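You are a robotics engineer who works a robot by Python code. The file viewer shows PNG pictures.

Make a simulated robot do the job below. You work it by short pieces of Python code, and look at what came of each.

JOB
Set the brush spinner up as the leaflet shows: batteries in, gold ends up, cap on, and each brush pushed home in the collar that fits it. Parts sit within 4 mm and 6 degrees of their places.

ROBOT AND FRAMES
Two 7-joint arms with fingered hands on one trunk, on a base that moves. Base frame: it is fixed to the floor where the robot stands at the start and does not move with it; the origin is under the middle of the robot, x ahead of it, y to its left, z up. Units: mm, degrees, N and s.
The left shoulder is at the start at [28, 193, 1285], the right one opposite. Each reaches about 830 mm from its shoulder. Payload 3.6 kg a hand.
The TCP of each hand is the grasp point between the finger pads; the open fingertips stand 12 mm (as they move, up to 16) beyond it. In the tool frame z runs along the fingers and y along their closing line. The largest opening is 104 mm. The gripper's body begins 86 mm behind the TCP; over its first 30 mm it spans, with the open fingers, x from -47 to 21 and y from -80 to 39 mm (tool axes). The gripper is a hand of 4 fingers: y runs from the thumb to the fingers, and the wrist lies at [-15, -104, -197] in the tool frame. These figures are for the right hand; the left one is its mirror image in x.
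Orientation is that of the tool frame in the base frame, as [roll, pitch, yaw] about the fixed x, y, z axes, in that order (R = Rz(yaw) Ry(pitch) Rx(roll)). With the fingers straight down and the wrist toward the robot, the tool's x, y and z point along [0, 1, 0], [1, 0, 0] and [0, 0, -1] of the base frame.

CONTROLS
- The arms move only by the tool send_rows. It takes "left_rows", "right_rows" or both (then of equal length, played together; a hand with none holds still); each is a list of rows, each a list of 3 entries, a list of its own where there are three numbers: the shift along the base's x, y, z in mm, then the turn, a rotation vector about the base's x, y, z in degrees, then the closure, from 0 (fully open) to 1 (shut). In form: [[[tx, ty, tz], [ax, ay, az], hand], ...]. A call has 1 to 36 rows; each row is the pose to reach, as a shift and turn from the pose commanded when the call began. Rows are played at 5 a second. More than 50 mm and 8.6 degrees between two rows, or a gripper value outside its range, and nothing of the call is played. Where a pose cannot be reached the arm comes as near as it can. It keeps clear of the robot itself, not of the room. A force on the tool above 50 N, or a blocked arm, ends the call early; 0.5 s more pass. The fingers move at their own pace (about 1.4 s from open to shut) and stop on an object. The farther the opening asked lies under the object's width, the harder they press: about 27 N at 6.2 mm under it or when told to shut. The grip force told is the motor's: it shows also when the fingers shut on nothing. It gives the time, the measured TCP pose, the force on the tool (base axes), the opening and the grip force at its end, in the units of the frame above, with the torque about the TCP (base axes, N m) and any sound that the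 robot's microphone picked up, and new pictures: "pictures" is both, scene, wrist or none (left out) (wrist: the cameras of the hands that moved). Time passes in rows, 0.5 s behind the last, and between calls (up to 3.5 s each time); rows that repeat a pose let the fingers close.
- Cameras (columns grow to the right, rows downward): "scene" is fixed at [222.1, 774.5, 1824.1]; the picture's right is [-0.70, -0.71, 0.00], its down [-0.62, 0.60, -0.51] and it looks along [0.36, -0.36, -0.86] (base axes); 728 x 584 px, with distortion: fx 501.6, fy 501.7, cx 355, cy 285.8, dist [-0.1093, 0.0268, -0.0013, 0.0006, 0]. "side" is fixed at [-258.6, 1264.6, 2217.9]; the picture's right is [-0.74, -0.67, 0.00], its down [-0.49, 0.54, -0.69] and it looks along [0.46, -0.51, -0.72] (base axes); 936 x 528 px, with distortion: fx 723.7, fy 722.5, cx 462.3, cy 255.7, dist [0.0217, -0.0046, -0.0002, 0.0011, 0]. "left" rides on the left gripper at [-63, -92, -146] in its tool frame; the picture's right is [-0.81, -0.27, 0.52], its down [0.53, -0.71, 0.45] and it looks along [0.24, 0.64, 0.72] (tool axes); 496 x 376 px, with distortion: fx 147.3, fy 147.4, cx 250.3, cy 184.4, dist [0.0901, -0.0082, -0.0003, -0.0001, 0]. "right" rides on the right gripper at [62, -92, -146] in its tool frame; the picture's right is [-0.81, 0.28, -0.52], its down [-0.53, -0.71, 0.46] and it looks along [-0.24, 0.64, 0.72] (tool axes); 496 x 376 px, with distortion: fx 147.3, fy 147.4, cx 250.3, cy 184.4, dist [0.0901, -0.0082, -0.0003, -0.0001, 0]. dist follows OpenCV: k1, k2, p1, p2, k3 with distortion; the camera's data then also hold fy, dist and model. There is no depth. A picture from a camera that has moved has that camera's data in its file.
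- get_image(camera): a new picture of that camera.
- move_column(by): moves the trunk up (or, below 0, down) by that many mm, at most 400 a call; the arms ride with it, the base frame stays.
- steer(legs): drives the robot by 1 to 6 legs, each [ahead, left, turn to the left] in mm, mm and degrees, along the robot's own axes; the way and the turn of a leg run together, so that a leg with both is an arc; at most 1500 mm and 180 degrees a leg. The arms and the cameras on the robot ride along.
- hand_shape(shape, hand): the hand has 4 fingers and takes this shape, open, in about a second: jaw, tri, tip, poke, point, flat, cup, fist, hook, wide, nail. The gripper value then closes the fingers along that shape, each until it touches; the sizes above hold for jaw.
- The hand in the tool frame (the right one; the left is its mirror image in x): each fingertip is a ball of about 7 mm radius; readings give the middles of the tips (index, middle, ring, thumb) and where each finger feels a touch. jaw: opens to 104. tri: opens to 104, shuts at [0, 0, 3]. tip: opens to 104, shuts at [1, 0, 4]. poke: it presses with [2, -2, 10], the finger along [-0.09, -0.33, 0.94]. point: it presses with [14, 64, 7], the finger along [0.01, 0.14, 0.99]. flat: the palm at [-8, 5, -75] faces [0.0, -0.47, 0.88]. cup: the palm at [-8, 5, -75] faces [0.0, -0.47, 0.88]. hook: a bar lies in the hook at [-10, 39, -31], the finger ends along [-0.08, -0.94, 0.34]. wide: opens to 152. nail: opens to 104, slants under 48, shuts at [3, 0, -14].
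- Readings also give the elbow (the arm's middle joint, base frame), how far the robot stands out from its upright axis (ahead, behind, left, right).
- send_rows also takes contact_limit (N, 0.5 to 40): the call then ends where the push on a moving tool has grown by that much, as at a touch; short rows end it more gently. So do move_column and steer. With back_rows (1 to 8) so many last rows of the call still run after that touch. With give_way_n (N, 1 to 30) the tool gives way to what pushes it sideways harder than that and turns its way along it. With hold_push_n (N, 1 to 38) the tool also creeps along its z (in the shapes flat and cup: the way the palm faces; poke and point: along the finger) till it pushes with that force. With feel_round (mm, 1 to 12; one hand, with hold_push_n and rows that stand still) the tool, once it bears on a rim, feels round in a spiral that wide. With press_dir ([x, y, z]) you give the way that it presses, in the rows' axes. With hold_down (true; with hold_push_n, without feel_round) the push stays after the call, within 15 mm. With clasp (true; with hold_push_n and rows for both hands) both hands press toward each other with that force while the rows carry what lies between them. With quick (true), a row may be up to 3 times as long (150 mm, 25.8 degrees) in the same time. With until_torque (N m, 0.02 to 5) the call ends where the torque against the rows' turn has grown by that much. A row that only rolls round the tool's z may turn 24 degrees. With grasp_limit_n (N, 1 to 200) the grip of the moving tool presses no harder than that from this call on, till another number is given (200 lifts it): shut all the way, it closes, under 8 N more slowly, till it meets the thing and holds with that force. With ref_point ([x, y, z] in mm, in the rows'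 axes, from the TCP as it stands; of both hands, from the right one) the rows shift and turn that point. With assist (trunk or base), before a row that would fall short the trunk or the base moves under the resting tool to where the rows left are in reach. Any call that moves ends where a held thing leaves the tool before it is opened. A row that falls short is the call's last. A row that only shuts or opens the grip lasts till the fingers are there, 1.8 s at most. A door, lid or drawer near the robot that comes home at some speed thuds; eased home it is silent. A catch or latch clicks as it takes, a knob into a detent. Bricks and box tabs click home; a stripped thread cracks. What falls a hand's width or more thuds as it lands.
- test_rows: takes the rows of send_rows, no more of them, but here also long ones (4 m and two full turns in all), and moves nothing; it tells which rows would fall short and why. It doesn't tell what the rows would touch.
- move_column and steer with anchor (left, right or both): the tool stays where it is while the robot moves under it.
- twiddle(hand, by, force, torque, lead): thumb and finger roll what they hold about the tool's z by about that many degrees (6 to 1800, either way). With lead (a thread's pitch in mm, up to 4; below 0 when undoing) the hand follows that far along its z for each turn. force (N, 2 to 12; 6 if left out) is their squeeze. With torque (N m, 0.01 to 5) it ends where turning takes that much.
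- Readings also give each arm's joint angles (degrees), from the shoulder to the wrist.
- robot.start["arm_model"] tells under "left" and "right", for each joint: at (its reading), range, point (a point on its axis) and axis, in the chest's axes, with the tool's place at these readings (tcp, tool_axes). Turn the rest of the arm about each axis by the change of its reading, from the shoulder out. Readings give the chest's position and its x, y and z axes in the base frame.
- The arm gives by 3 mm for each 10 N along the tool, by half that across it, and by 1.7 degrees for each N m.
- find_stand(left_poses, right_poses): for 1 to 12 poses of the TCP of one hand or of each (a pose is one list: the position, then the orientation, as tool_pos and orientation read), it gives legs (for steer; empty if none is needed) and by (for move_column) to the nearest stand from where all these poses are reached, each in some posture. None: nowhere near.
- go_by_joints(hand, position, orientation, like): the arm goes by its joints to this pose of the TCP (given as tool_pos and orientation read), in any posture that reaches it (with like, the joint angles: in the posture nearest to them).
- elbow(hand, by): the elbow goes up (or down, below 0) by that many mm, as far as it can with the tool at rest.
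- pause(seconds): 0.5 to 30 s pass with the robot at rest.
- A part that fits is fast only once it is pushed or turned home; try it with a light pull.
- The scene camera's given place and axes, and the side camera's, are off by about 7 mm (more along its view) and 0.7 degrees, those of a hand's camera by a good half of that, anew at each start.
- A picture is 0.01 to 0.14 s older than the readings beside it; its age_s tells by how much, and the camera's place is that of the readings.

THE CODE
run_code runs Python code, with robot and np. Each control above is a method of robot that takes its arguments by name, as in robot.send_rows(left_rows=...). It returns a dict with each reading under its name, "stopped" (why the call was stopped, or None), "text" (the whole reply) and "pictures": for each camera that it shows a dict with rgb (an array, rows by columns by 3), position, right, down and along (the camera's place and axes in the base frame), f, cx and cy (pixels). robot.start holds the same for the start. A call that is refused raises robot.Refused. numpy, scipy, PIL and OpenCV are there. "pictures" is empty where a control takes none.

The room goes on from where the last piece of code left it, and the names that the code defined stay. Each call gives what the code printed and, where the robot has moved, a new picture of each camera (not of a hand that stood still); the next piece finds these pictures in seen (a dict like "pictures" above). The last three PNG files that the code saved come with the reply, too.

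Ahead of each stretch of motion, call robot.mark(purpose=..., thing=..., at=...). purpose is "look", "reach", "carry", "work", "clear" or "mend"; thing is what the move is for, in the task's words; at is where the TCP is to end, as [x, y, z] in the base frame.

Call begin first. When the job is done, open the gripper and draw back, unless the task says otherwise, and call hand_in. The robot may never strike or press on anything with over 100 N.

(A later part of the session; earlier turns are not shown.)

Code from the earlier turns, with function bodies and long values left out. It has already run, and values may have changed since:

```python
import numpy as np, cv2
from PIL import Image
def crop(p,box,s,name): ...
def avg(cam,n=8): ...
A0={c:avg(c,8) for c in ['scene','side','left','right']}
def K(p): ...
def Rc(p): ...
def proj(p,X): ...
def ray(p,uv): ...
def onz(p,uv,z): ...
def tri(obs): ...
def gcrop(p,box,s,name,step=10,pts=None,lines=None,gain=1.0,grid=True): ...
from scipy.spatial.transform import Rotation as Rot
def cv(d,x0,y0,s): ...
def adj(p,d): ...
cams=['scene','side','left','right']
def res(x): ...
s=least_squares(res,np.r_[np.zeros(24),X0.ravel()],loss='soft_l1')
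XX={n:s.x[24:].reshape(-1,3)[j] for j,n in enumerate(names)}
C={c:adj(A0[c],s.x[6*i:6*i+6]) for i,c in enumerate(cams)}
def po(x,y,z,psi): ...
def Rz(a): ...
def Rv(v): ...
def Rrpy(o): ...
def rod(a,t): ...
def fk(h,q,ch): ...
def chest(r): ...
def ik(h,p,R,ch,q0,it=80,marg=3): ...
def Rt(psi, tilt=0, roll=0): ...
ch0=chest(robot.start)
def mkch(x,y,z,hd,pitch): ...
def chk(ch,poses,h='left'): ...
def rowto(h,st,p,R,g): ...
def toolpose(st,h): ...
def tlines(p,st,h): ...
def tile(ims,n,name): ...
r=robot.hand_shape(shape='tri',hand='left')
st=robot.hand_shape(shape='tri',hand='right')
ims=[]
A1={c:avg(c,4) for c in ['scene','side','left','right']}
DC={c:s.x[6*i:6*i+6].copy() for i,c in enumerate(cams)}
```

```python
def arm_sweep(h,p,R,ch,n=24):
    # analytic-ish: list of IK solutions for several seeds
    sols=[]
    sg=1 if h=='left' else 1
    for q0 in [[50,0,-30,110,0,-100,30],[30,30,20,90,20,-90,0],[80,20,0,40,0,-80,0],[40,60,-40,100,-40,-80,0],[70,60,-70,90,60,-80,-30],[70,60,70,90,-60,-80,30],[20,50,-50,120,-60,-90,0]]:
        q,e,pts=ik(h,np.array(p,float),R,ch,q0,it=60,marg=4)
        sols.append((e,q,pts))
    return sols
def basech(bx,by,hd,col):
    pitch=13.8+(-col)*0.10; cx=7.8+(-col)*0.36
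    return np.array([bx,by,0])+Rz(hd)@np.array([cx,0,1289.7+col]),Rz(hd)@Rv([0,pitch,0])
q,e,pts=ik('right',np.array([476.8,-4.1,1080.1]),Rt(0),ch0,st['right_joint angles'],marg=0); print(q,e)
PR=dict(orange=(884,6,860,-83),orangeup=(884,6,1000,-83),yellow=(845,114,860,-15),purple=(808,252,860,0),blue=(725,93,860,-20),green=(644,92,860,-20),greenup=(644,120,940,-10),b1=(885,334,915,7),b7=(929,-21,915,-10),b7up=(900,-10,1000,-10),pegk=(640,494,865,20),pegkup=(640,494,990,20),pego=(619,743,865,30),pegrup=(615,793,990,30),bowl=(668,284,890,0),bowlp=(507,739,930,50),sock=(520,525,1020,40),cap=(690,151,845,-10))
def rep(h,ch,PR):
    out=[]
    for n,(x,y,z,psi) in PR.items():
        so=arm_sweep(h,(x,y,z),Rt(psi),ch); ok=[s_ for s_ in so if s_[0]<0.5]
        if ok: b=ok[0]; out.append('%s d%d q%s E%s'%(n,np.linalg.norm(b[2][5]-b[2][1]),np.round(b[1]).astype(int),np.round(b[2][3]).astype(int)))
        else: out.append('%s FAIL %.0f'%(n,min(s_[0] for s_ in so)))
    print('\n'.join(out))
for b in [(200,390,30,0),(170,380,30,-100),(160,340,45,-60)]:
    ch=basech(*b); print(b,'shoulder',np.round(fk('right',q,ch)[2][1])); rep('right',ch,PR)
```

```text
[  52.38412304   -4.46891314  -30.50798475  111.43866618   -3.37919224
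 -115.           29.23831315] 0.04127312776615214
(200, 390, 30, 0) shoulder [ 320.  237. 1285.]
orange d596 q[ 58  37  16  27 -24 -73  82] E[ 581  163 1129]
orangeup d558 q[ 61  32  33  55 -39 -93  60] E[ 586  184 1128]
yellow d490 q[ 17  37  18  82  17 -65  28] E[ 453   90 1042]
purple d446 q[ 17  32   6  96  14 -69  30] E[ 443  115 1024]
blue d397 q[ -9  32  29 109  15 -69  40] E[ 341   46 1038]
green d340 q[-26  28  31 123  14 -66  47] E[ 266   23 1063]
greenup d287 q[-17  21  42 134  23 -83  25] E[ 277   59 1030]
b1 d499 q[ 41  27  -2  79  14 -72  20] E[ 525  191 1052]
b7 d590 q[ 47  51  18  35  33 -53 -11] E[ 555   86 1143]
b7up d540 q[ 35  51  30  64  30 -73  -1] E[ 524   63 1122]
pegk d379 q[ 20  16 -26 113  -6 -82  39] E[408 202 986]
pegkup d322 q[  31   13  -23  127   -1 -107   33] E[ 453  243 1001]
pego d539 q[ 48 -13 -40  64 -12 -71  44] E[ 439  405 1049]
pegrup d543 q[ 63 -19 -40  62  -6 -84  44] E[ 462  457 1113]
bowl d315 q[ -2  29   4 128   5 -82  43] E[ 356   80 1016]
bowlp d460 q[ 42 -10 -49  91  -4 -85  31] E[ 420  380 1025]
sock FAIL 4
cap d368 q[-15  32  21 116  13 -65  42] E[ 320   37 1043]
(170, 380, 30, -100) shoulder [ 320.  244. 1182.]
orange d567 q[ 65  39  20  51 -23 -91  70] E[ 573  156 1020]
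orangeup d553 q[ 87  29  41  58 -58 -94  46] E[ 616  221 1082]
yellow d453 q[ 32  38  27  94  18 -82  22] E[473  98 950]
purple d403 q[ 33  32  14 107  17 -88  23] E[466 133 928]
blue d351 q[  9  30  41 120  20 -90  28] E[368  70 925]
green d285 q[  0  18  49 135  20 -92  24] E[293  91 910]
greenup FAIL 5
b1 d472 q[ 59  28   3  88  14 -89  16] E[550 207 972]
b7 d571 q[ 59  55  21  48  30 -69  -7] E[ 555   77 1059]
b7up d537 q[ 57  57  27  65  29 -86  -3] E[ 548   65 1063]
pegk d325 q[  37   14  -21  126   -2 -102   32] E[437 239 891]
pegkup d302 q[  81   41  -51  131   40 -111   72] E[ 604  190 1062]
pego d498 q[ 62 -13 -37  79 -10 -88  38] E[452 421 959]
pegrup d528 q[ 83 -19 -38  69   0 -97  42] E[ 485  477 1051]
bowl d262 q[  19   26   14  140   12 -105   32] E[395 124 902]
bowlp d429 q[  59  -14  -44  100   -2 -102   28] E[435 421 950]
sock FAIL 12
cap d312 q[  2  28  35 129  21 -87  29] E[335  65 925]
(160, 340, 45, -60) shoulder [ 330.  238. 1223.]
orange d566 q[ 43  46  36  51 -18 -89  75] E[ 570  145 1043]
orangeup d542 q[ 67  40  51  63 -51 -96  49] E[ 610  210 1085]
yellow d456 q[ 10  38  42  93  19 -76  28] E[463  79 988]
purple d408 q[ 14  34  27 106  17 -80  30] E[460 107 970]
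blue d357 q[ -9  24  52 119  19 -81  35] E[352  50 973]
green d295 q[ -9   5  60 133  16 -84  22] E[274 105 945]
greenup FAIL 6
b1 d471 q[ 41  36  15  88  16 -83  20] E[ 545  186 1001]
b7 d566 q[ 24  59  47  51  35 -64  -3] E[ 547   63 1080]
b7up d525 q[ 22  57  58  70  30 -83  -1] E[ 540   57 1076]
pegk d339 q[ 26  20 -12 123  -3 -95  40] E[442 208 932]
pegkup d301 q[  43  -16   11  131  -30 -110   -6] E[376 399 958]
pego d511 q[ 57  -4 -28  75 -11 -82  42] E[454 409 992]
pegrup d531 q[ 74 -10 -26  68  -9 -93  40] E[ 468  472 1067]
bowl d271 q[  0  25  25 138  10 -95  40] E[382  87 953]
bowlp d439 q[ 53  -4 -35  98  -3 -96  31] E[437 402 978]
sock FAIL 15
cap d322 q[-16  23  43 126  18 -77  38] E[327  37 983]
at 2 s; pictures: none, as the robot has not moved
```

```python
from scipy.interpolate import CubicSpline, PchipInterpolator
from scipy.spatial.transform import Slerp
CMD={h:[*toolpose(st,h),0.0] for h in ['left','right']}
def sync(h=None):
    for k in ([h] if h else ['left','right']): CMD[k][0],CMD[k][1]=toolpose(st,k)
def plan(h,wps,v=42,w=7.5,n=None,blend=25,ease=True):
    """wps: list of (pos,R,g); polyline with rounded corners, eased speed. returns absolute poses per row"""
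    P_=[CMD[h][0]]+[np.array(a[0],float) for a in wps]; Rs=[CMD[h][1]]; G=[CMD[h][2]]
    for a in wps:
        Rs.append(Rs[-1] if a[1] is None else a[1]); G.append(G[-1] if a[2] is None else a[2])
    rr=Rot.from_matrix(np.array(Rs))
    L=[max(np.linalg.norm(P_[i+1]-P_[i]),np.degrees((rr[i+1]*rr[i].inv()).magnitude())*v/w,1e-3) for i in range(len(wps))]
    sN=np.r_[0,np.cumsum(L)]; T=sN[-1]; P_=np.array(P_); sl=Slerp(sN,rr)
    def pos(s_):
        b=min(blend,s_,T-s_)
        ss=s_+np.linspace(-b,b,9)
        return np.array([np.interp(ss,sN,P_[:,k]).mean() for k in range(3)])
    if n is None: n=max(1,int(np.ceil(T/v))+(2 if ease and T>8 else 0))
    wt=np.ones(n)
    if ease and n>=5: wt[0]=0.4; wt[1]=0.8; wt[-1]=0.3; wt[-2]=0.7
    elif ease and n>=3: wt[0]=0.6; wt[-1]=0.5
    ss=np.minimum(np.cumsum(wt)/wt.sum()*T,T)
    return [(pos(s_),sl(s_).as_matrix(),float(np.interp(s_,sN,G))) for s_ in ss]
def torows(h,ps):
    p0,R0,_=CMD[h]
    return [[[float(x) for x in p-p0],[float(x) for x in np.degrees(Rot.from_matrix(R@R0.T).as_rotvec())],float(np.clip(g,0,1))] for p,R,g in ps]
def brief(h):
    t,R=toolpose(st,h)
    print(h,'pos',t,'psi %.1f'%np.degrees(np.arctan2(R[1,1],R[0,1])),'z',np.round(R[:,2],3),'F',st[h+'_ft_force'],'T',st[h+'_ft_torque'],'w',st[h+'_width'],'gf',st[h+'_gripper_force'],'| stop:',st['stopped'])
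KNOWN=set(robot.start.keys())
def extra():
    e={k:v for k,v in st.items() if k not in KNOWN}
    if e: print('  ',e)
def run(left=None,right=None,test=False,quiet=False,**kw):
    global st
    a={}
    if left is not None: a['left_rows']=torows('left',left)
    if right is not None: a['right_rows']=torows('right',right)
    if test:
        r=robot.test_rows(**a); t=r['text'].split('\n')[0]; 
        if not quiet: print('TEST',r['text'].split('fingertips')[0])
        return 'every row is in reach' in r['text']
    st=robot.send_rows(**a,**kw)
    for h,ps in (('left',left),('right',right)):
        if ps is None: continue
        CMD[h]=[ps[-1][0].copy(),ps[-1][1].copy(),ps[-1][2]]
        if st['stopped'] or 'hold_push_n' in kw or 'give_way_n' in kw: sync(h)
        if not quiet: brief(h)
    if not quiet: extra()
    return st
LOG={}
def snap(name,cs,n=6):
    d={c:avg(c,n if c in('left','right') else 3) for c in cs}; d['st']=st; LOG[name]=d; return d
LOG['s0']=dict(A0,st=robot.start); LOG['s1']=dict(A1,st=st)
pr=plan('right',[((250,60,930),Rt(45),0.6)],n=10)
pl=plan('left',[((420,330,1070),Rt(-20),0.6)],n=10)
q=st['right_joint angles']
for p,R,g in pr:
    q,e,pts=ik('right',p,R,ch0,q,marg=0)
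print(np.round(q),e,np.round(pts[3]))
if run(pl,pr,test=True):
    run(pl,pr); print(st['text'])
```

```text
[ 20.  14. -55. 136.   4. -91.  16.] 0.0003837171140478452 [  75. -247.  980.]
TEST every row is in reach
left 
left pos [ 339.7  345.  1060.9] psi -3.1 z [-0.002 -0.003 -1.   ] F [0.2, 0.7, -0.6] T [0.02, -0.02, 0.02] w 80.9 gf 3.1 | stop: stopped in row 4 (right hand): the arm was blocked (forearm on something outside); the commanded pose is now the measured one
right pos [ 441.4    6.7 1058.9] psi 7.0 z [ 0.009 -0.002 -1.   ] F [-0.4, 0.3, 0.3] T [0.0, 0.02, -0.04] w 81.9 gf 2.7 | stop: stopped in row 4 (right hand): the arm was blocked (forearm on something outside); the commanded pose is now the measured one
   {"left joints allow a turn about the tool's z of": [210.0, -60.0], "right joints allow a turn about the tool's z of": [0.0, -230.0], 'the right forearm leant on something, up to 28 N': '', 'stops so far': 1, 'stopped in row 4 (right hand)': 'the arm was blocked (forearm on something outside); the commanded pose is now the measured one'}
clock: 3.0
left_tool_pos: [339.7, 345.0, 1060.9]
left_orientation: [-179.9, 0.2, 86.9]
left_ft_force: [0.2, 0.7, -0.6]
left_ft_torque: [0.02, -0.02, 0.02]
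left_width: 80.9
left_gripper_force: 3.1
left_shape: tri
left_fingertips: [[-9.4, 46.7, 3.8], [8.9, 47.6, 3.9], [24.7, -7.4, -56.1], [0.1, -46.8, 3.0]]
left_joint angles: [-0.5, 51.5, 31.7, 137.3, 57.6, -90.0, 18.4]
left_elbow: [5.0, 444.2, 1099.9]
right_tool_pos: [441.4, 6.7, 1058.9]
right_orientation: [179.5, 0.2, 97.0]
right_ft_force: [-0.4, 0.3, 0.3]
right_ft_torque: [0.0, 0.02, -0.04]
right_width: 81.9
right_gripper_force: 2.7
right_shape: tri
right_fingertips: [[7.8, 47.0, 4.4], [-8.4, 47.8, 4.4], [-24.6, -7.5, -54.7], [0.0, -47.9, 3.2]]
right_joint angles: [51.2, 3.9, -39.1, 118.6, 6.7, -113.4, 36.4]
right_elbow: [232.5, -193.7, 1047.6]
left joints allow a turn about the tool's z of: [210.0, -60.0]
right joints allow a turn about the tool's z of: [0.0, -230.0]
the right forearm leant on something, up to 28 N
trunk travel left (down, up): [-506.0, 30.0]
robot x, y, heading: [0.9, -0.8, -0.1]
stands out: [517.0, 260.0, 522.0, 267.0]
chest position: [7.8, -0.3, 1289.3]
chest axes: [[0.9707, -0.0001, -0.2404], [0.0001, 1.0, -0.0003], [0.2404, 0.0003, 0.9707]]
stops so far: 1
stopped in row 4 (right hand): the arm was blocked (forearm on something outside); the commanded pose is now the measured one
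at 3 s; pictures: scene, right, left, side
```

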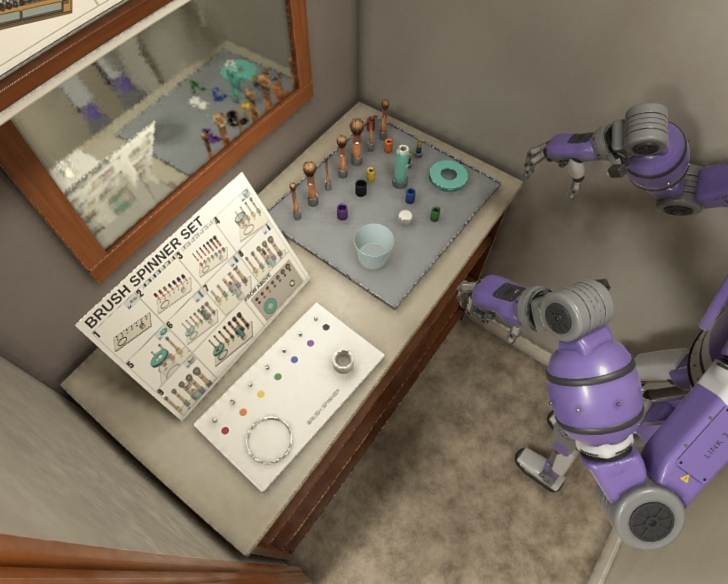

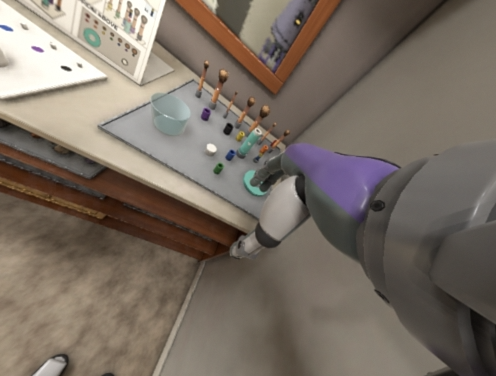

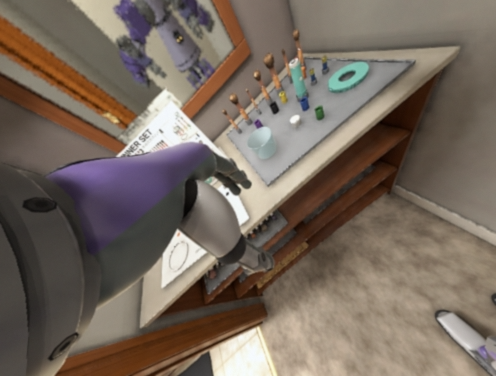

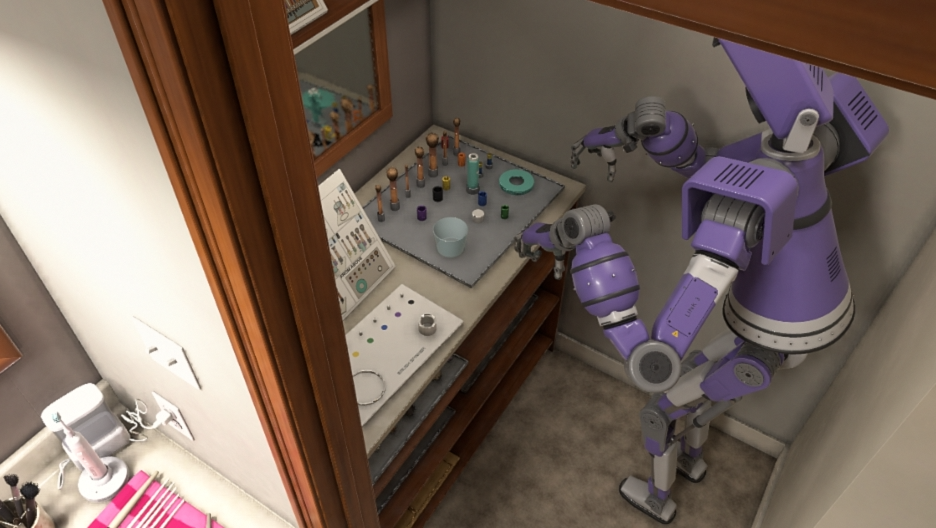

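```python
CMD['left'][2]=CMD['right'][2]=0.2
snap('s2',['left','right'])
def dwall(p): return -0.173*(p[0]-562)+0.985*(p[1]+184)
robot.mark(purpose='reach',thing='red collar',at=[978,-21,860])
st=robot.steer(legs=[[270,215,0]]); sync()
print(st['text'])
```

```text
clock: 9.9
left_tool_pos: [590.6, 548.2, 1059.9]
left_orientation: [-179.9, 0.1, 86.9]
left_ft_force: [-1.0, 0.0, -0.2]
left_ft_torque: [0.0, 0.02, -0.02]
left_width: 80.6
left_gripper_force: 0.1
left_shape: tri
left_fingertips: [[-9.4, 46.7, 3.8], [8.8, 47.2, 3.8], [24.7, -7.4, -56.1], [0.1, -46.8, 3.0]]
left_joint angles: [-0.4, 51.6, 31.6, 137.3, 57.6, -90.0, 18.4]
left_elbow: [258.0, 650.2, 1100.3]
right_tool_pos: [694.1, 209.3, 1058.5]
right_orientation: [179.5, 0.1, 97.0]
right_ft_force: [-0.3, -0.1, 0.3]
right_ft_torque: [-0.01, -0.03, 0.01]
right_width: 80.5
right_gripper_force: 0.0
right_shape: tri
right_fingertips: [[7.8, 47.0, 4.4], [-8.7, 46.1, 3.7], [-24.6, -7.5, -54.7], [0.0, -47.9, 3.2]]
right_joint angles: [51.2, 3.8, -39.1, 118.6, 6.7, -113.4, 36.3]
right_elbow: [486.2, 6.4, 1049.0]
trunk travel left (down, up): [-506.0, 30.0]
robot x, y, heading: [251.9, 200.8, 0.1]
stands out: [517.0, 260.0, 522.0, 267.0]
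chest position: [260.0, 202.6, 1289.2]
chest axes: [[0.9706, -0.0001, -0.2406], [0.0002, 1.0, 0.0], [0.2406, 0.0, 0.9706]]
stops so far: 2
stopped in leg 1: the robot was blocked (the scanner: something stands in the base's way); the commanded pose is now the measured one
at 10 s; pictures: scene, right, left, side
```

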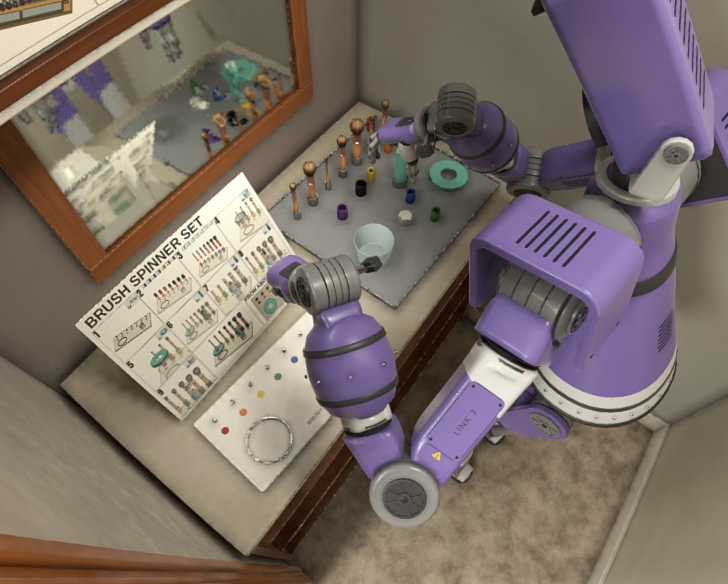

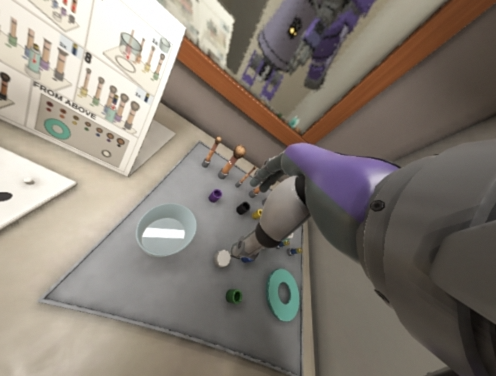

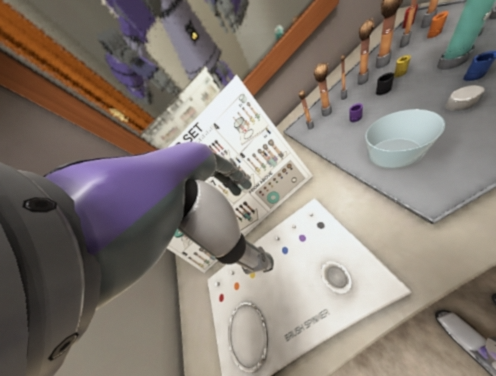

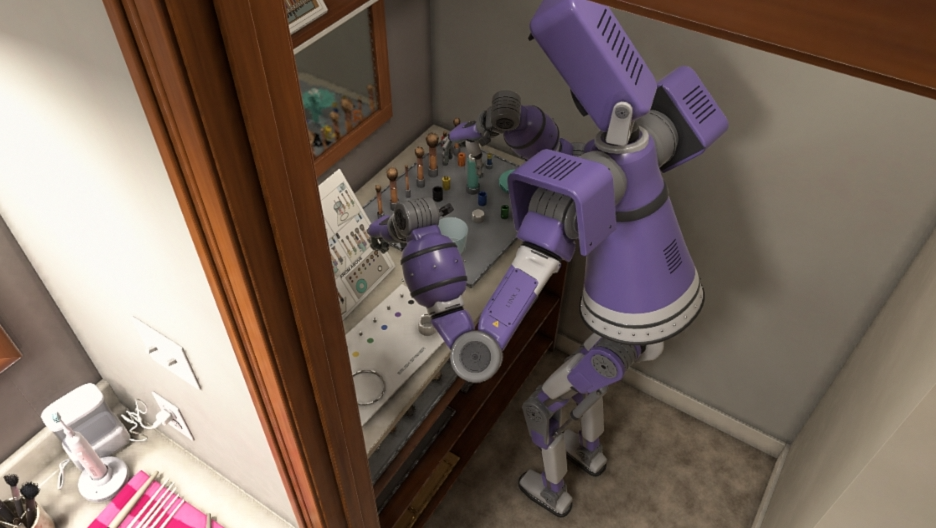

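```python
d=snap('s3',['left','right','scene','side'],n=16)
Lf=dict(BR=XX['Lbr'],TR=np.array([882.3,450.9,1087.2]),BL=np.array([662,843,828.]))
Lf['TL']=Lf['TR']+Lf['BL']-Lf['BR']
def rectleaf(p,W=1600,H=1150,u=(0,1),v=(0,1)):
    a,b=np.meshgrid(np.linspace(*u,W),np.linspace(*v,H))
    X=Lf['TL']+a.reshape(-1,1)*(Lf['TR']-Lf['TL'])+b.reshape(-1,1)*(Lf['BL']-Lf['TL'])
    m=proj(p,X).astype(np.float32).reshape(H,W,2)
    return Image.fromarray(cv2.remap(p['rgb'],m[...,0],m[...,1],cv2.INTER_LANCZOS4))
rectleaf(d['right']).save('a.png')
gcrop(d['left'],(190,180,420,376),6,'b.png')
gcrop(d['left'],(280,0,496,170),6,'c.png')
```

```text
at 10 s; pictures: a.png, b.png, c.png
```

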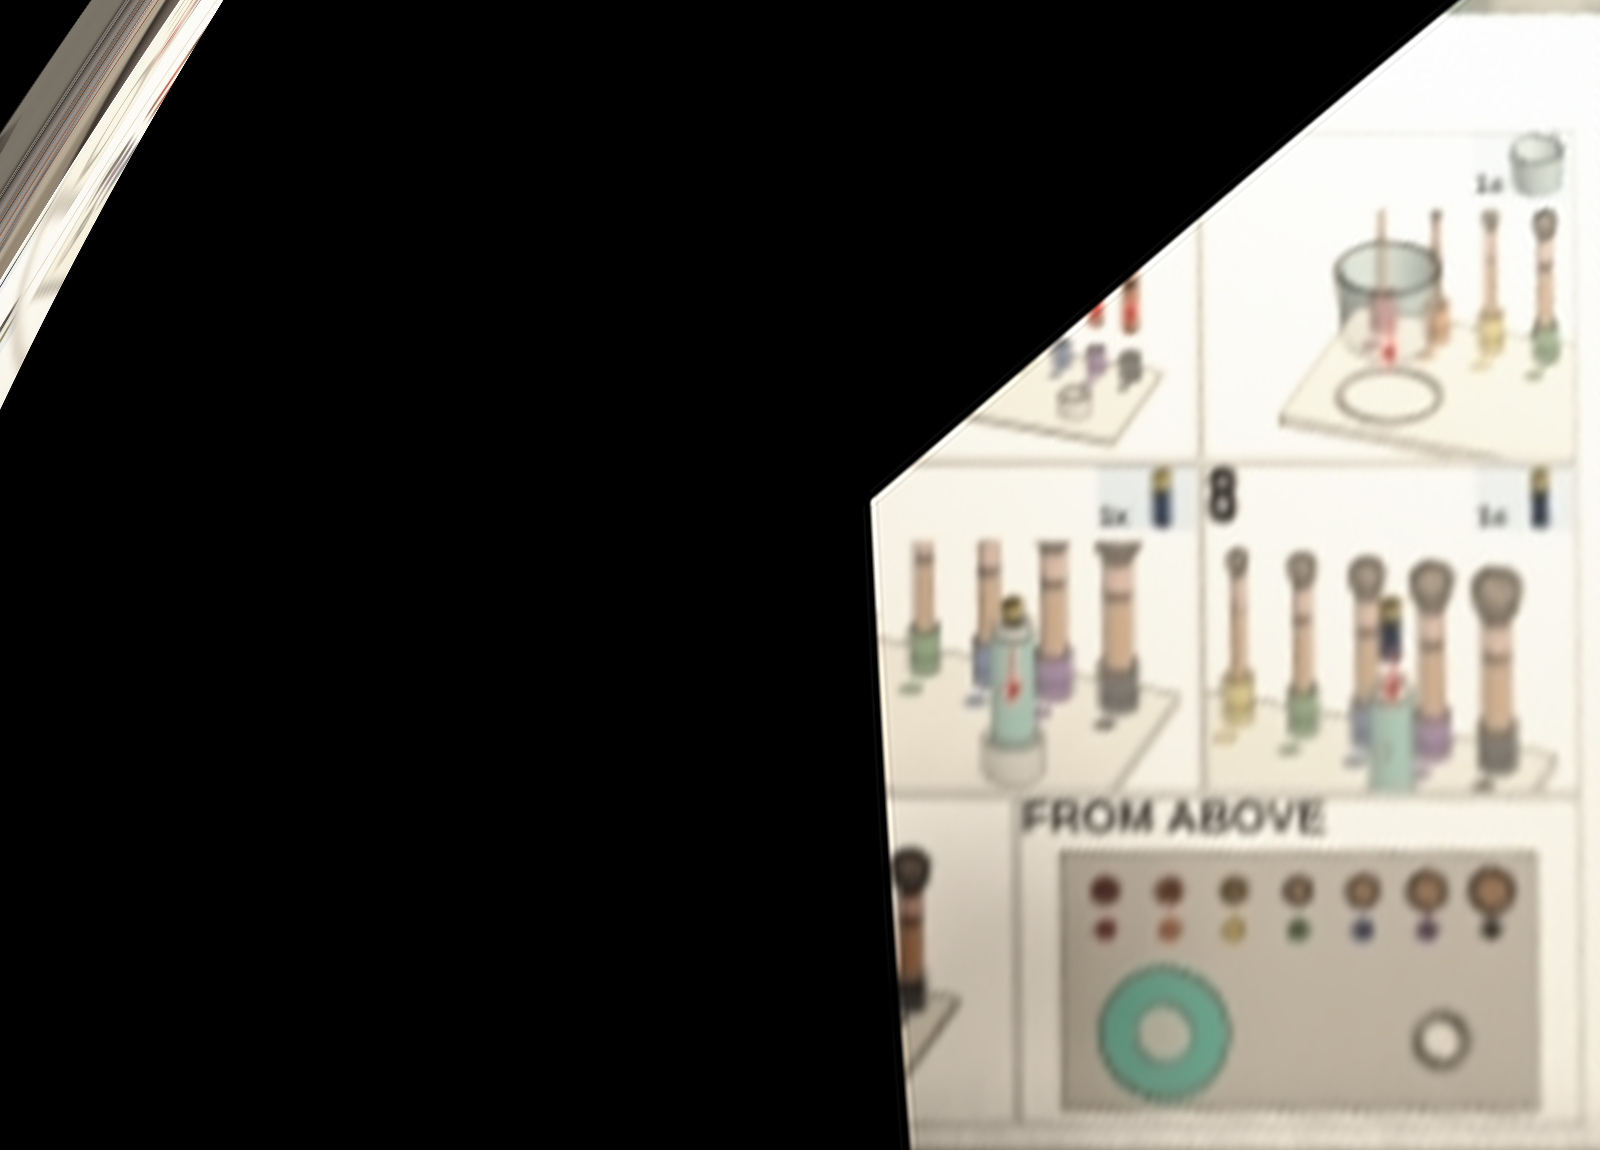

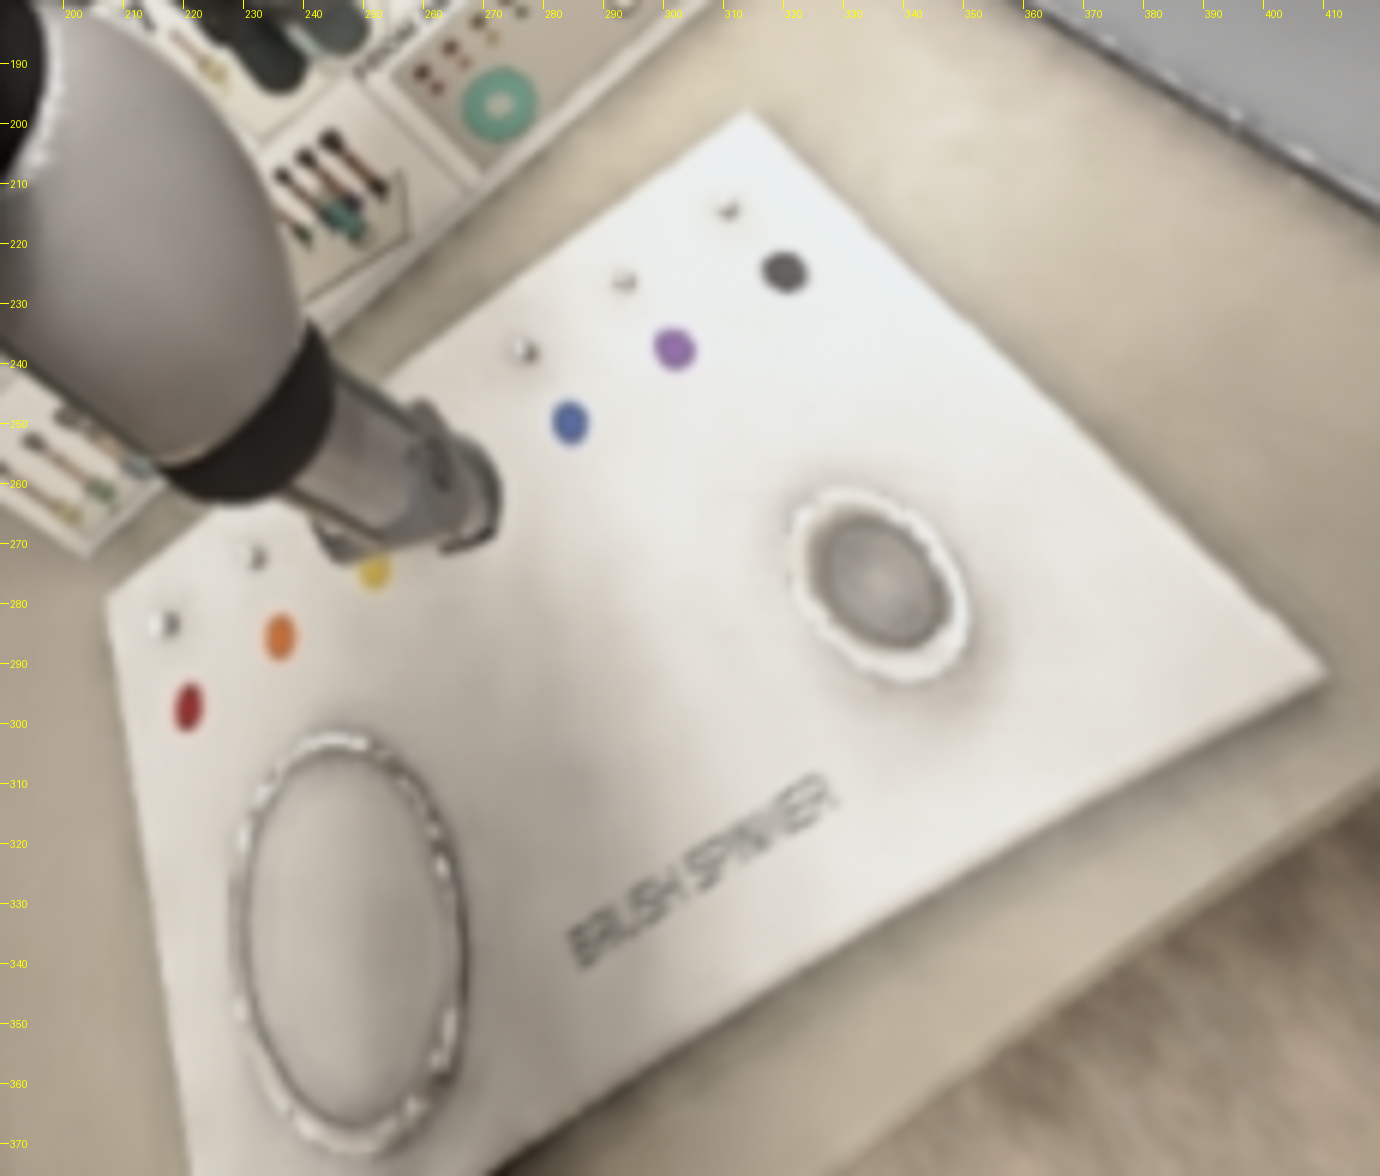

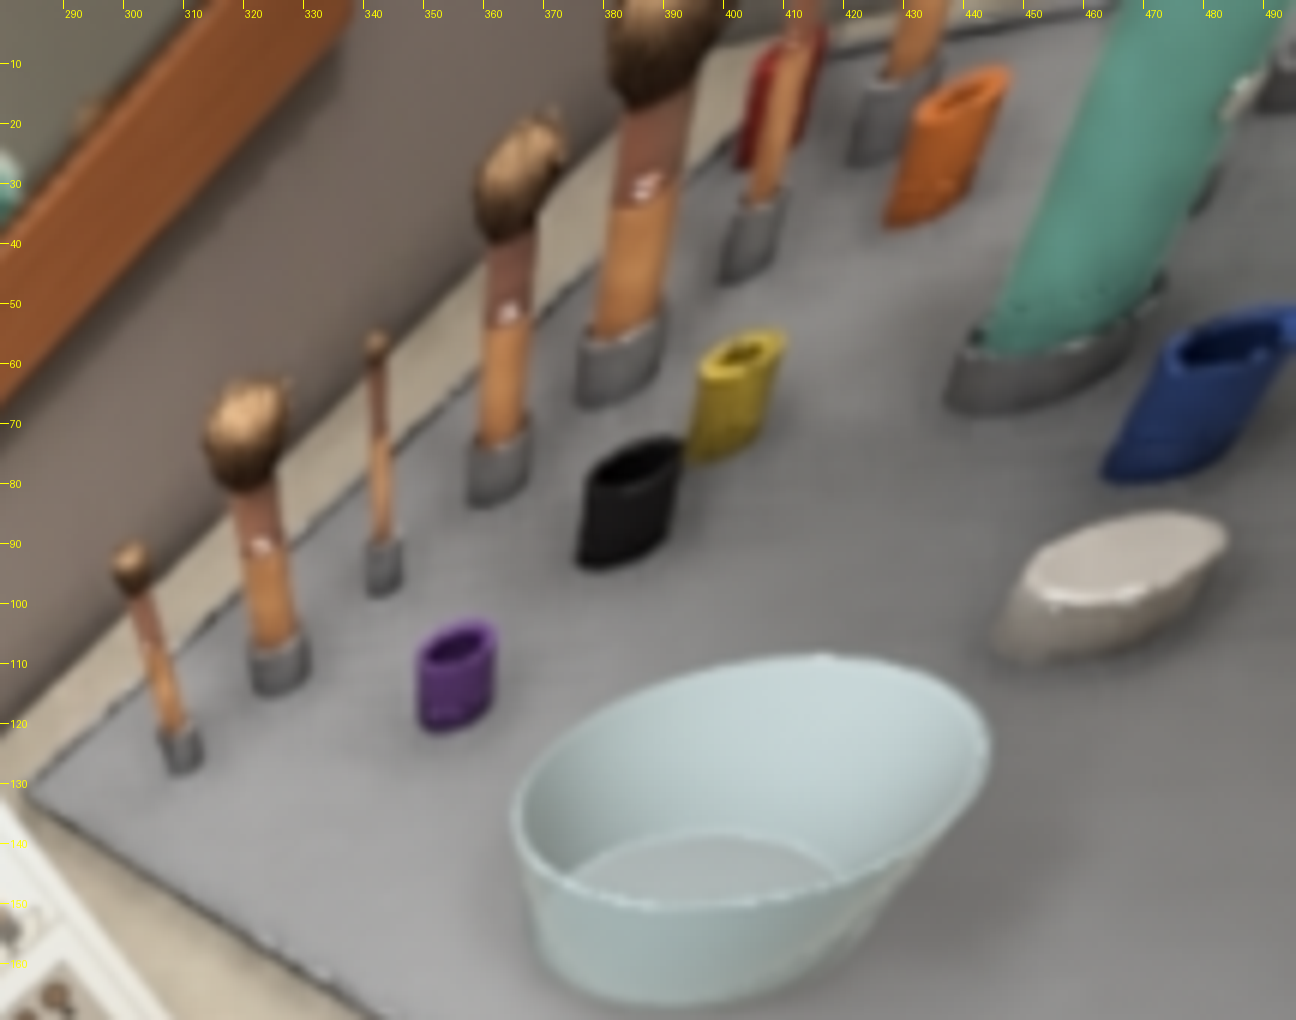

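```python
def sim(h,ps,verbose=True):
    q=st[h+'_joint angles']; ch=chest(st); E=[];em=0
    for p,R,g in ps:
        q,e,pts=ik(h,p,R,ch,q,marg=0); E.append(pts[3]); em=max(em,e)
    E=np.array(E)
    if verbose: print('sim q',np.round(q),'maxerr %.1f'%em,'elbow end',np.round(E[-1]),'min z',round(E[:,2].min()),'min wall',round(min(dwall(e) for e in E)))
    return E
pr=plan('right',[((478,272,935),Rt(50),0.6)],n=10)
sim('right',pr)
robot.mark(purpose='clear',thing='right hand, away from the wall',at=[478,272,935])
if run(right=pr,test=True):
    run(right=pr); print(st['right_elbow'],st['right_joint angles'],st['stands out'])
```

```text
sim q [ 27.  18. -64. 138.   7. -91.  23.] maxerr 0.0 elbow end [360. -62. 990.] min z 990 min wall 155
TEST every row is in reach
right 
right pos [477.8 273.1 933.9] psi 50.1 z [ 0.004 -0.001 -1.   ] F [-0.8, -0.8, 0.6] T [-0.02, -0.02, 0.0] w 41.1 gf 0.2 | stop: None
   {"right joints allow a turn about the tool's z of": [50.0, -250.0], 'stops so far': 2}
[401.1, -77.7, 1009.3] [36.3, 21.4, -72.5, 137.8, 10.0, -89.6, 33.0] [414.0, 260.0, 522.0, 353.0]
at 12 s; pictures: scene, right, side
```

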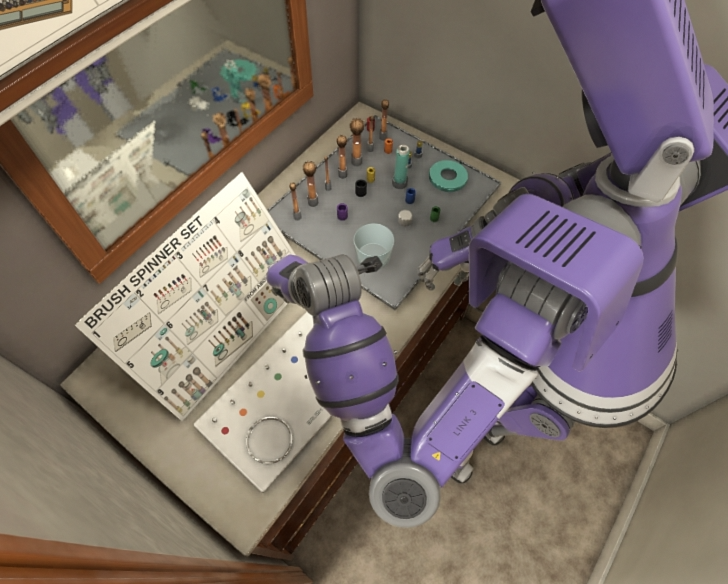

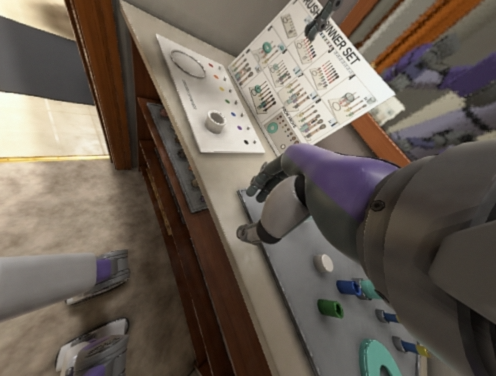

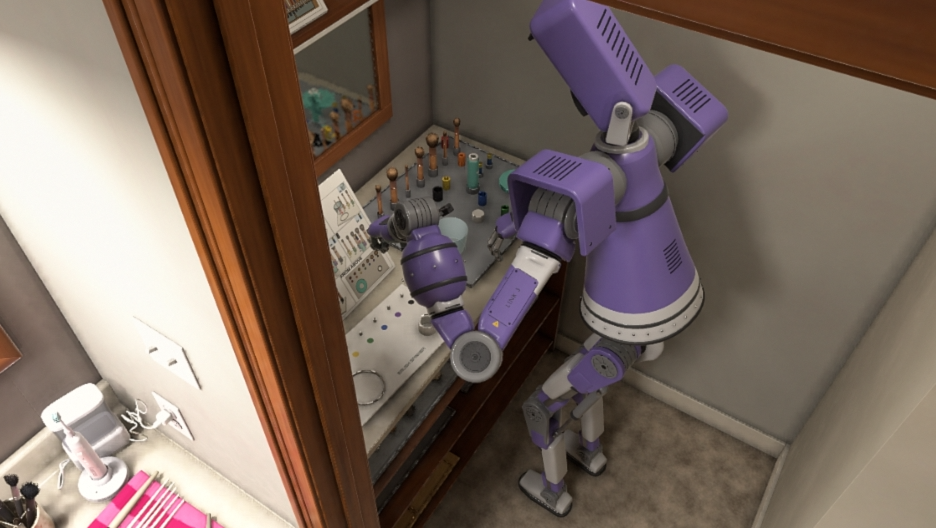

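```python
snap('s4',['right'],n=12)
D=Rz(62)@np.array([6,-50,0])
robot.mark(purpose='reach',thing='red collar',at=[978,-21,860])
st=robot.steer(legs=[[0,0,-62],[float(D[0]),float(D[1]),0]]); sync()
print(st['text'])
```

```text
clock: 16.3
left_tool_pos: [722.5, 15.0, 1060.3]
left_orientation: [-179.7, 0.1, 25.0]
left_ft_force: [-0.2, -0.6, 0.3]
left_ft_torque: [-0.02, 0.05, 0.0]
left_width: 80.6
left_gripper_force: 0.1
left_shape: tri
left_fingertips: [[-9.4, 46.7, 3.8], [8.8, 47.2, 3.8], [24.7, -7.4, -56.1], [0.1, -46.8, 3.0]]
left_joint angles: [-0.4, 51.6, 31.7, 137.3, 57.7, -90.0, 18.4]
left_elbow: [650.4, 359.7, 1101.5]
right_tool_pos: [426.5, -14.0, 934.3]
right_orientation: [-180.0, 0.0, 78.3]
right_ft_force: [0.0, 0.0, 0.3]
right_ft_torque: [0.04, -0.01, -0.02]
right_width: 41.8
right_gripper_force: 0.1
right_shape: tri
right_fingertips: [[7.7, 28.2, 4.1], [-8.8, 27.6, 3.1], [-24.6, -7.5, -54.7], [0.1, -29.0, 3.0]]
right_joint angles: [36.3, 21.4, -72.4, 137.8, 10.1, -89.6, 33.1]
right_elbow: [81.2, -111.7, 1008.0]
trunk travel left (down, up): [-506.0, 30.0]
robot x, y, heading: [257.2, 157.0, -61.8]
stands out: [415.0, 260.0, 522.0, 353.0]
chest position: [263.0, 144.2, 1288.5]
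chest axes: [[0.4579, -0.8552, -0.2427], [0.8817, 0.4719, 0.0005], [0.1141, -0.2142, 0.9701]]
stops so far: 2
at 16 s; pictures: scene, right, left, side
```

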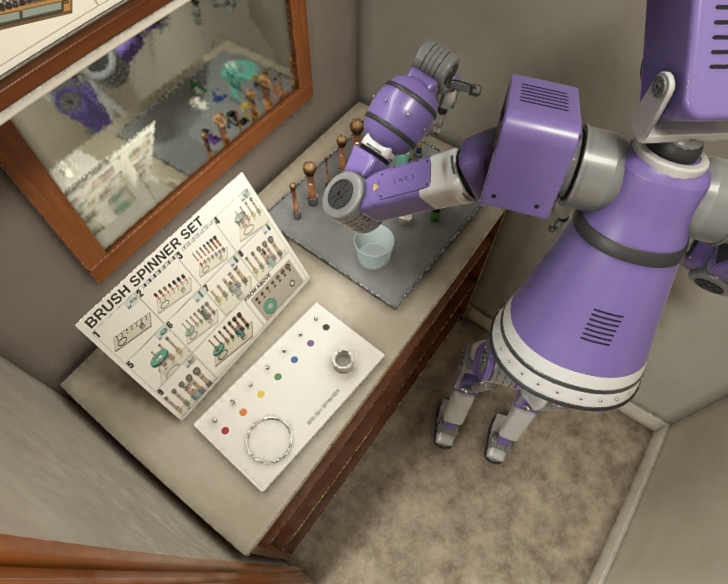

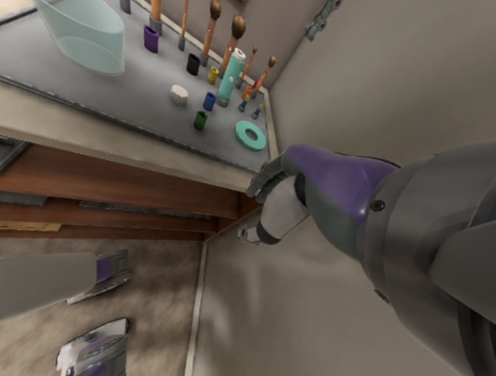

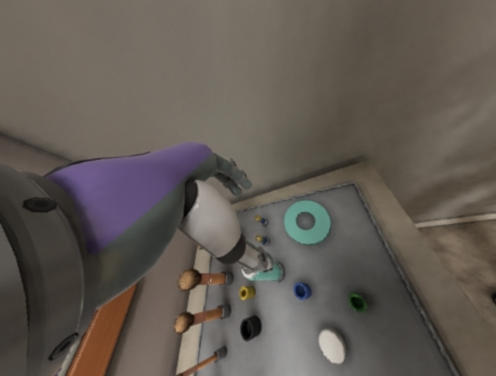

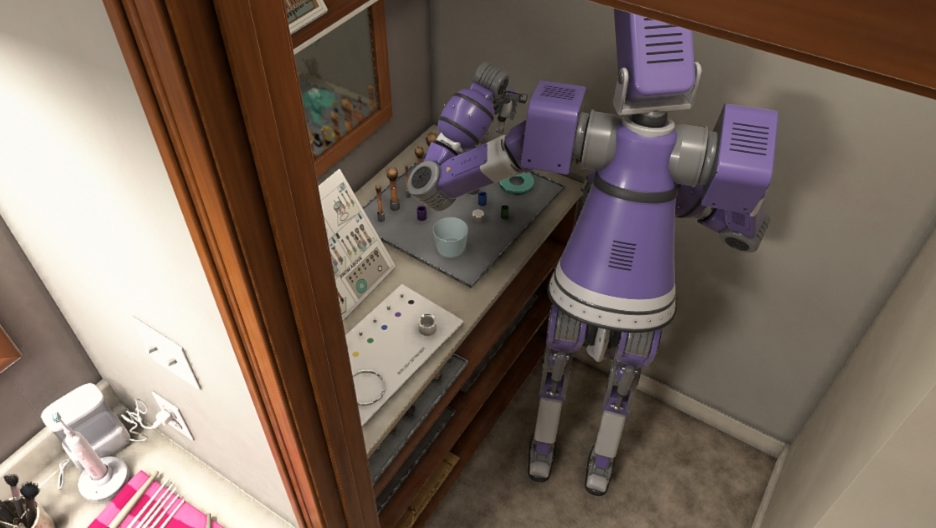

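```python
snap('s5',['left','right','scene','side'],n=12)
ZT=833.0
OB={}  # name -> dict(xy, prof=[(r,z)..] )
for n,r_ in dict(red=10,orange=10,yellow=10,green=10.5,blue=11,purple=12.5,black=14).items():
    OB[n]=dict(xy=XX[n][:2].copy(),r=r_,z0=ZT,z1=869.)
OB['cap']=dict(xy=XX['cap'][:2].copy(),r=16,z0=ZT,z1=853.)
OB['ring']=dict(xy=XX['ring'][:2].copy(),r=50,z0=ZT,z1=844.)
def circ(c,r,z,n=48,ax=None):
    a=np.linspace(0,2*np.pi,n+1); return np.c_[c[0]+r*np.cos(a),c[1]+r*np.sin(a),np.full(n+1,z)]
def olines(p,names=None):
    L=[]
    for n,o in OB.items():
        if names and n not in names: continue
        if (np.r_[o['xy'],o['z1']]-p['position'])@p['along']<40: continue
        L+= [proj(p,circ(o['xy'],o['r'],o['z0'])),proj(p,circ(o['xy'],o['r'],o['z1']))]
    return L
ims=[]
for k,c,box in [('s5','left',(200,190,400,376)),('s5','right',(120,0,320,186)),('s3','right',(170,170,370,356)),('s3','left',(296,0,496,186)),('s4','right',(280,190,480,376)),('s2','right',(130,40,330,226))]:
    p=LOG[k][c]; ims.append(gcrop(p,box,3.5,None,step=20,lines=olines(p)))
tile(ims,3,'a.png')
for k in LOG:
    for c in ['left','right']:
        if c in LOG[k]:
            t,R=toolpose(LOG[k]['st'],c); p=LOG[k][c]
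            print(k,c,np.round(R.T@(p['position']-t),2),np.round(np.degrees(Rot.from_matrix(R.T@Rc(p).T).as_rotvec()),2))
```

```text
s0 left [ -62.56  -91.3  -146.69] [ -33.37  -48.27 -142.46]
s0 right [  63.66  -92.09 -147.  ] [-33.44  48.35 142.59]
s1 left [ -62.14  -91.41 -146.8 ] [ -33.2   -48.32 -142.42]
s1 right [  63.66  -91.99 -147.  ] [-33.45  48.35 142.59]
s2 left [ -61.75  -91.78 -147.13] [ -33.3   -48.06 -142.51]
s2 right [  63.32  -91.84 -146.13] [-33.34  48.19 142.4 ]
s3 left [ -63.11  -91.99 -147.93] [ -33.39  -48.12 -142.47]
s3 right [  63.39  -92.87 -146.43] [-33.32  48.2  142.37]
s4 right [  61.29  -93.26 -148.08] [-33.32  48.28 142.58]
s5 left [ -62.97  -92.02 -146.91] [ -33.41  -48.27 -142.47]
s5 right [  61.99  -92.19 -148.1 ] [-33.42  48.24 142.64]
at 16 s; pictures: none, as the robot has not moved
```

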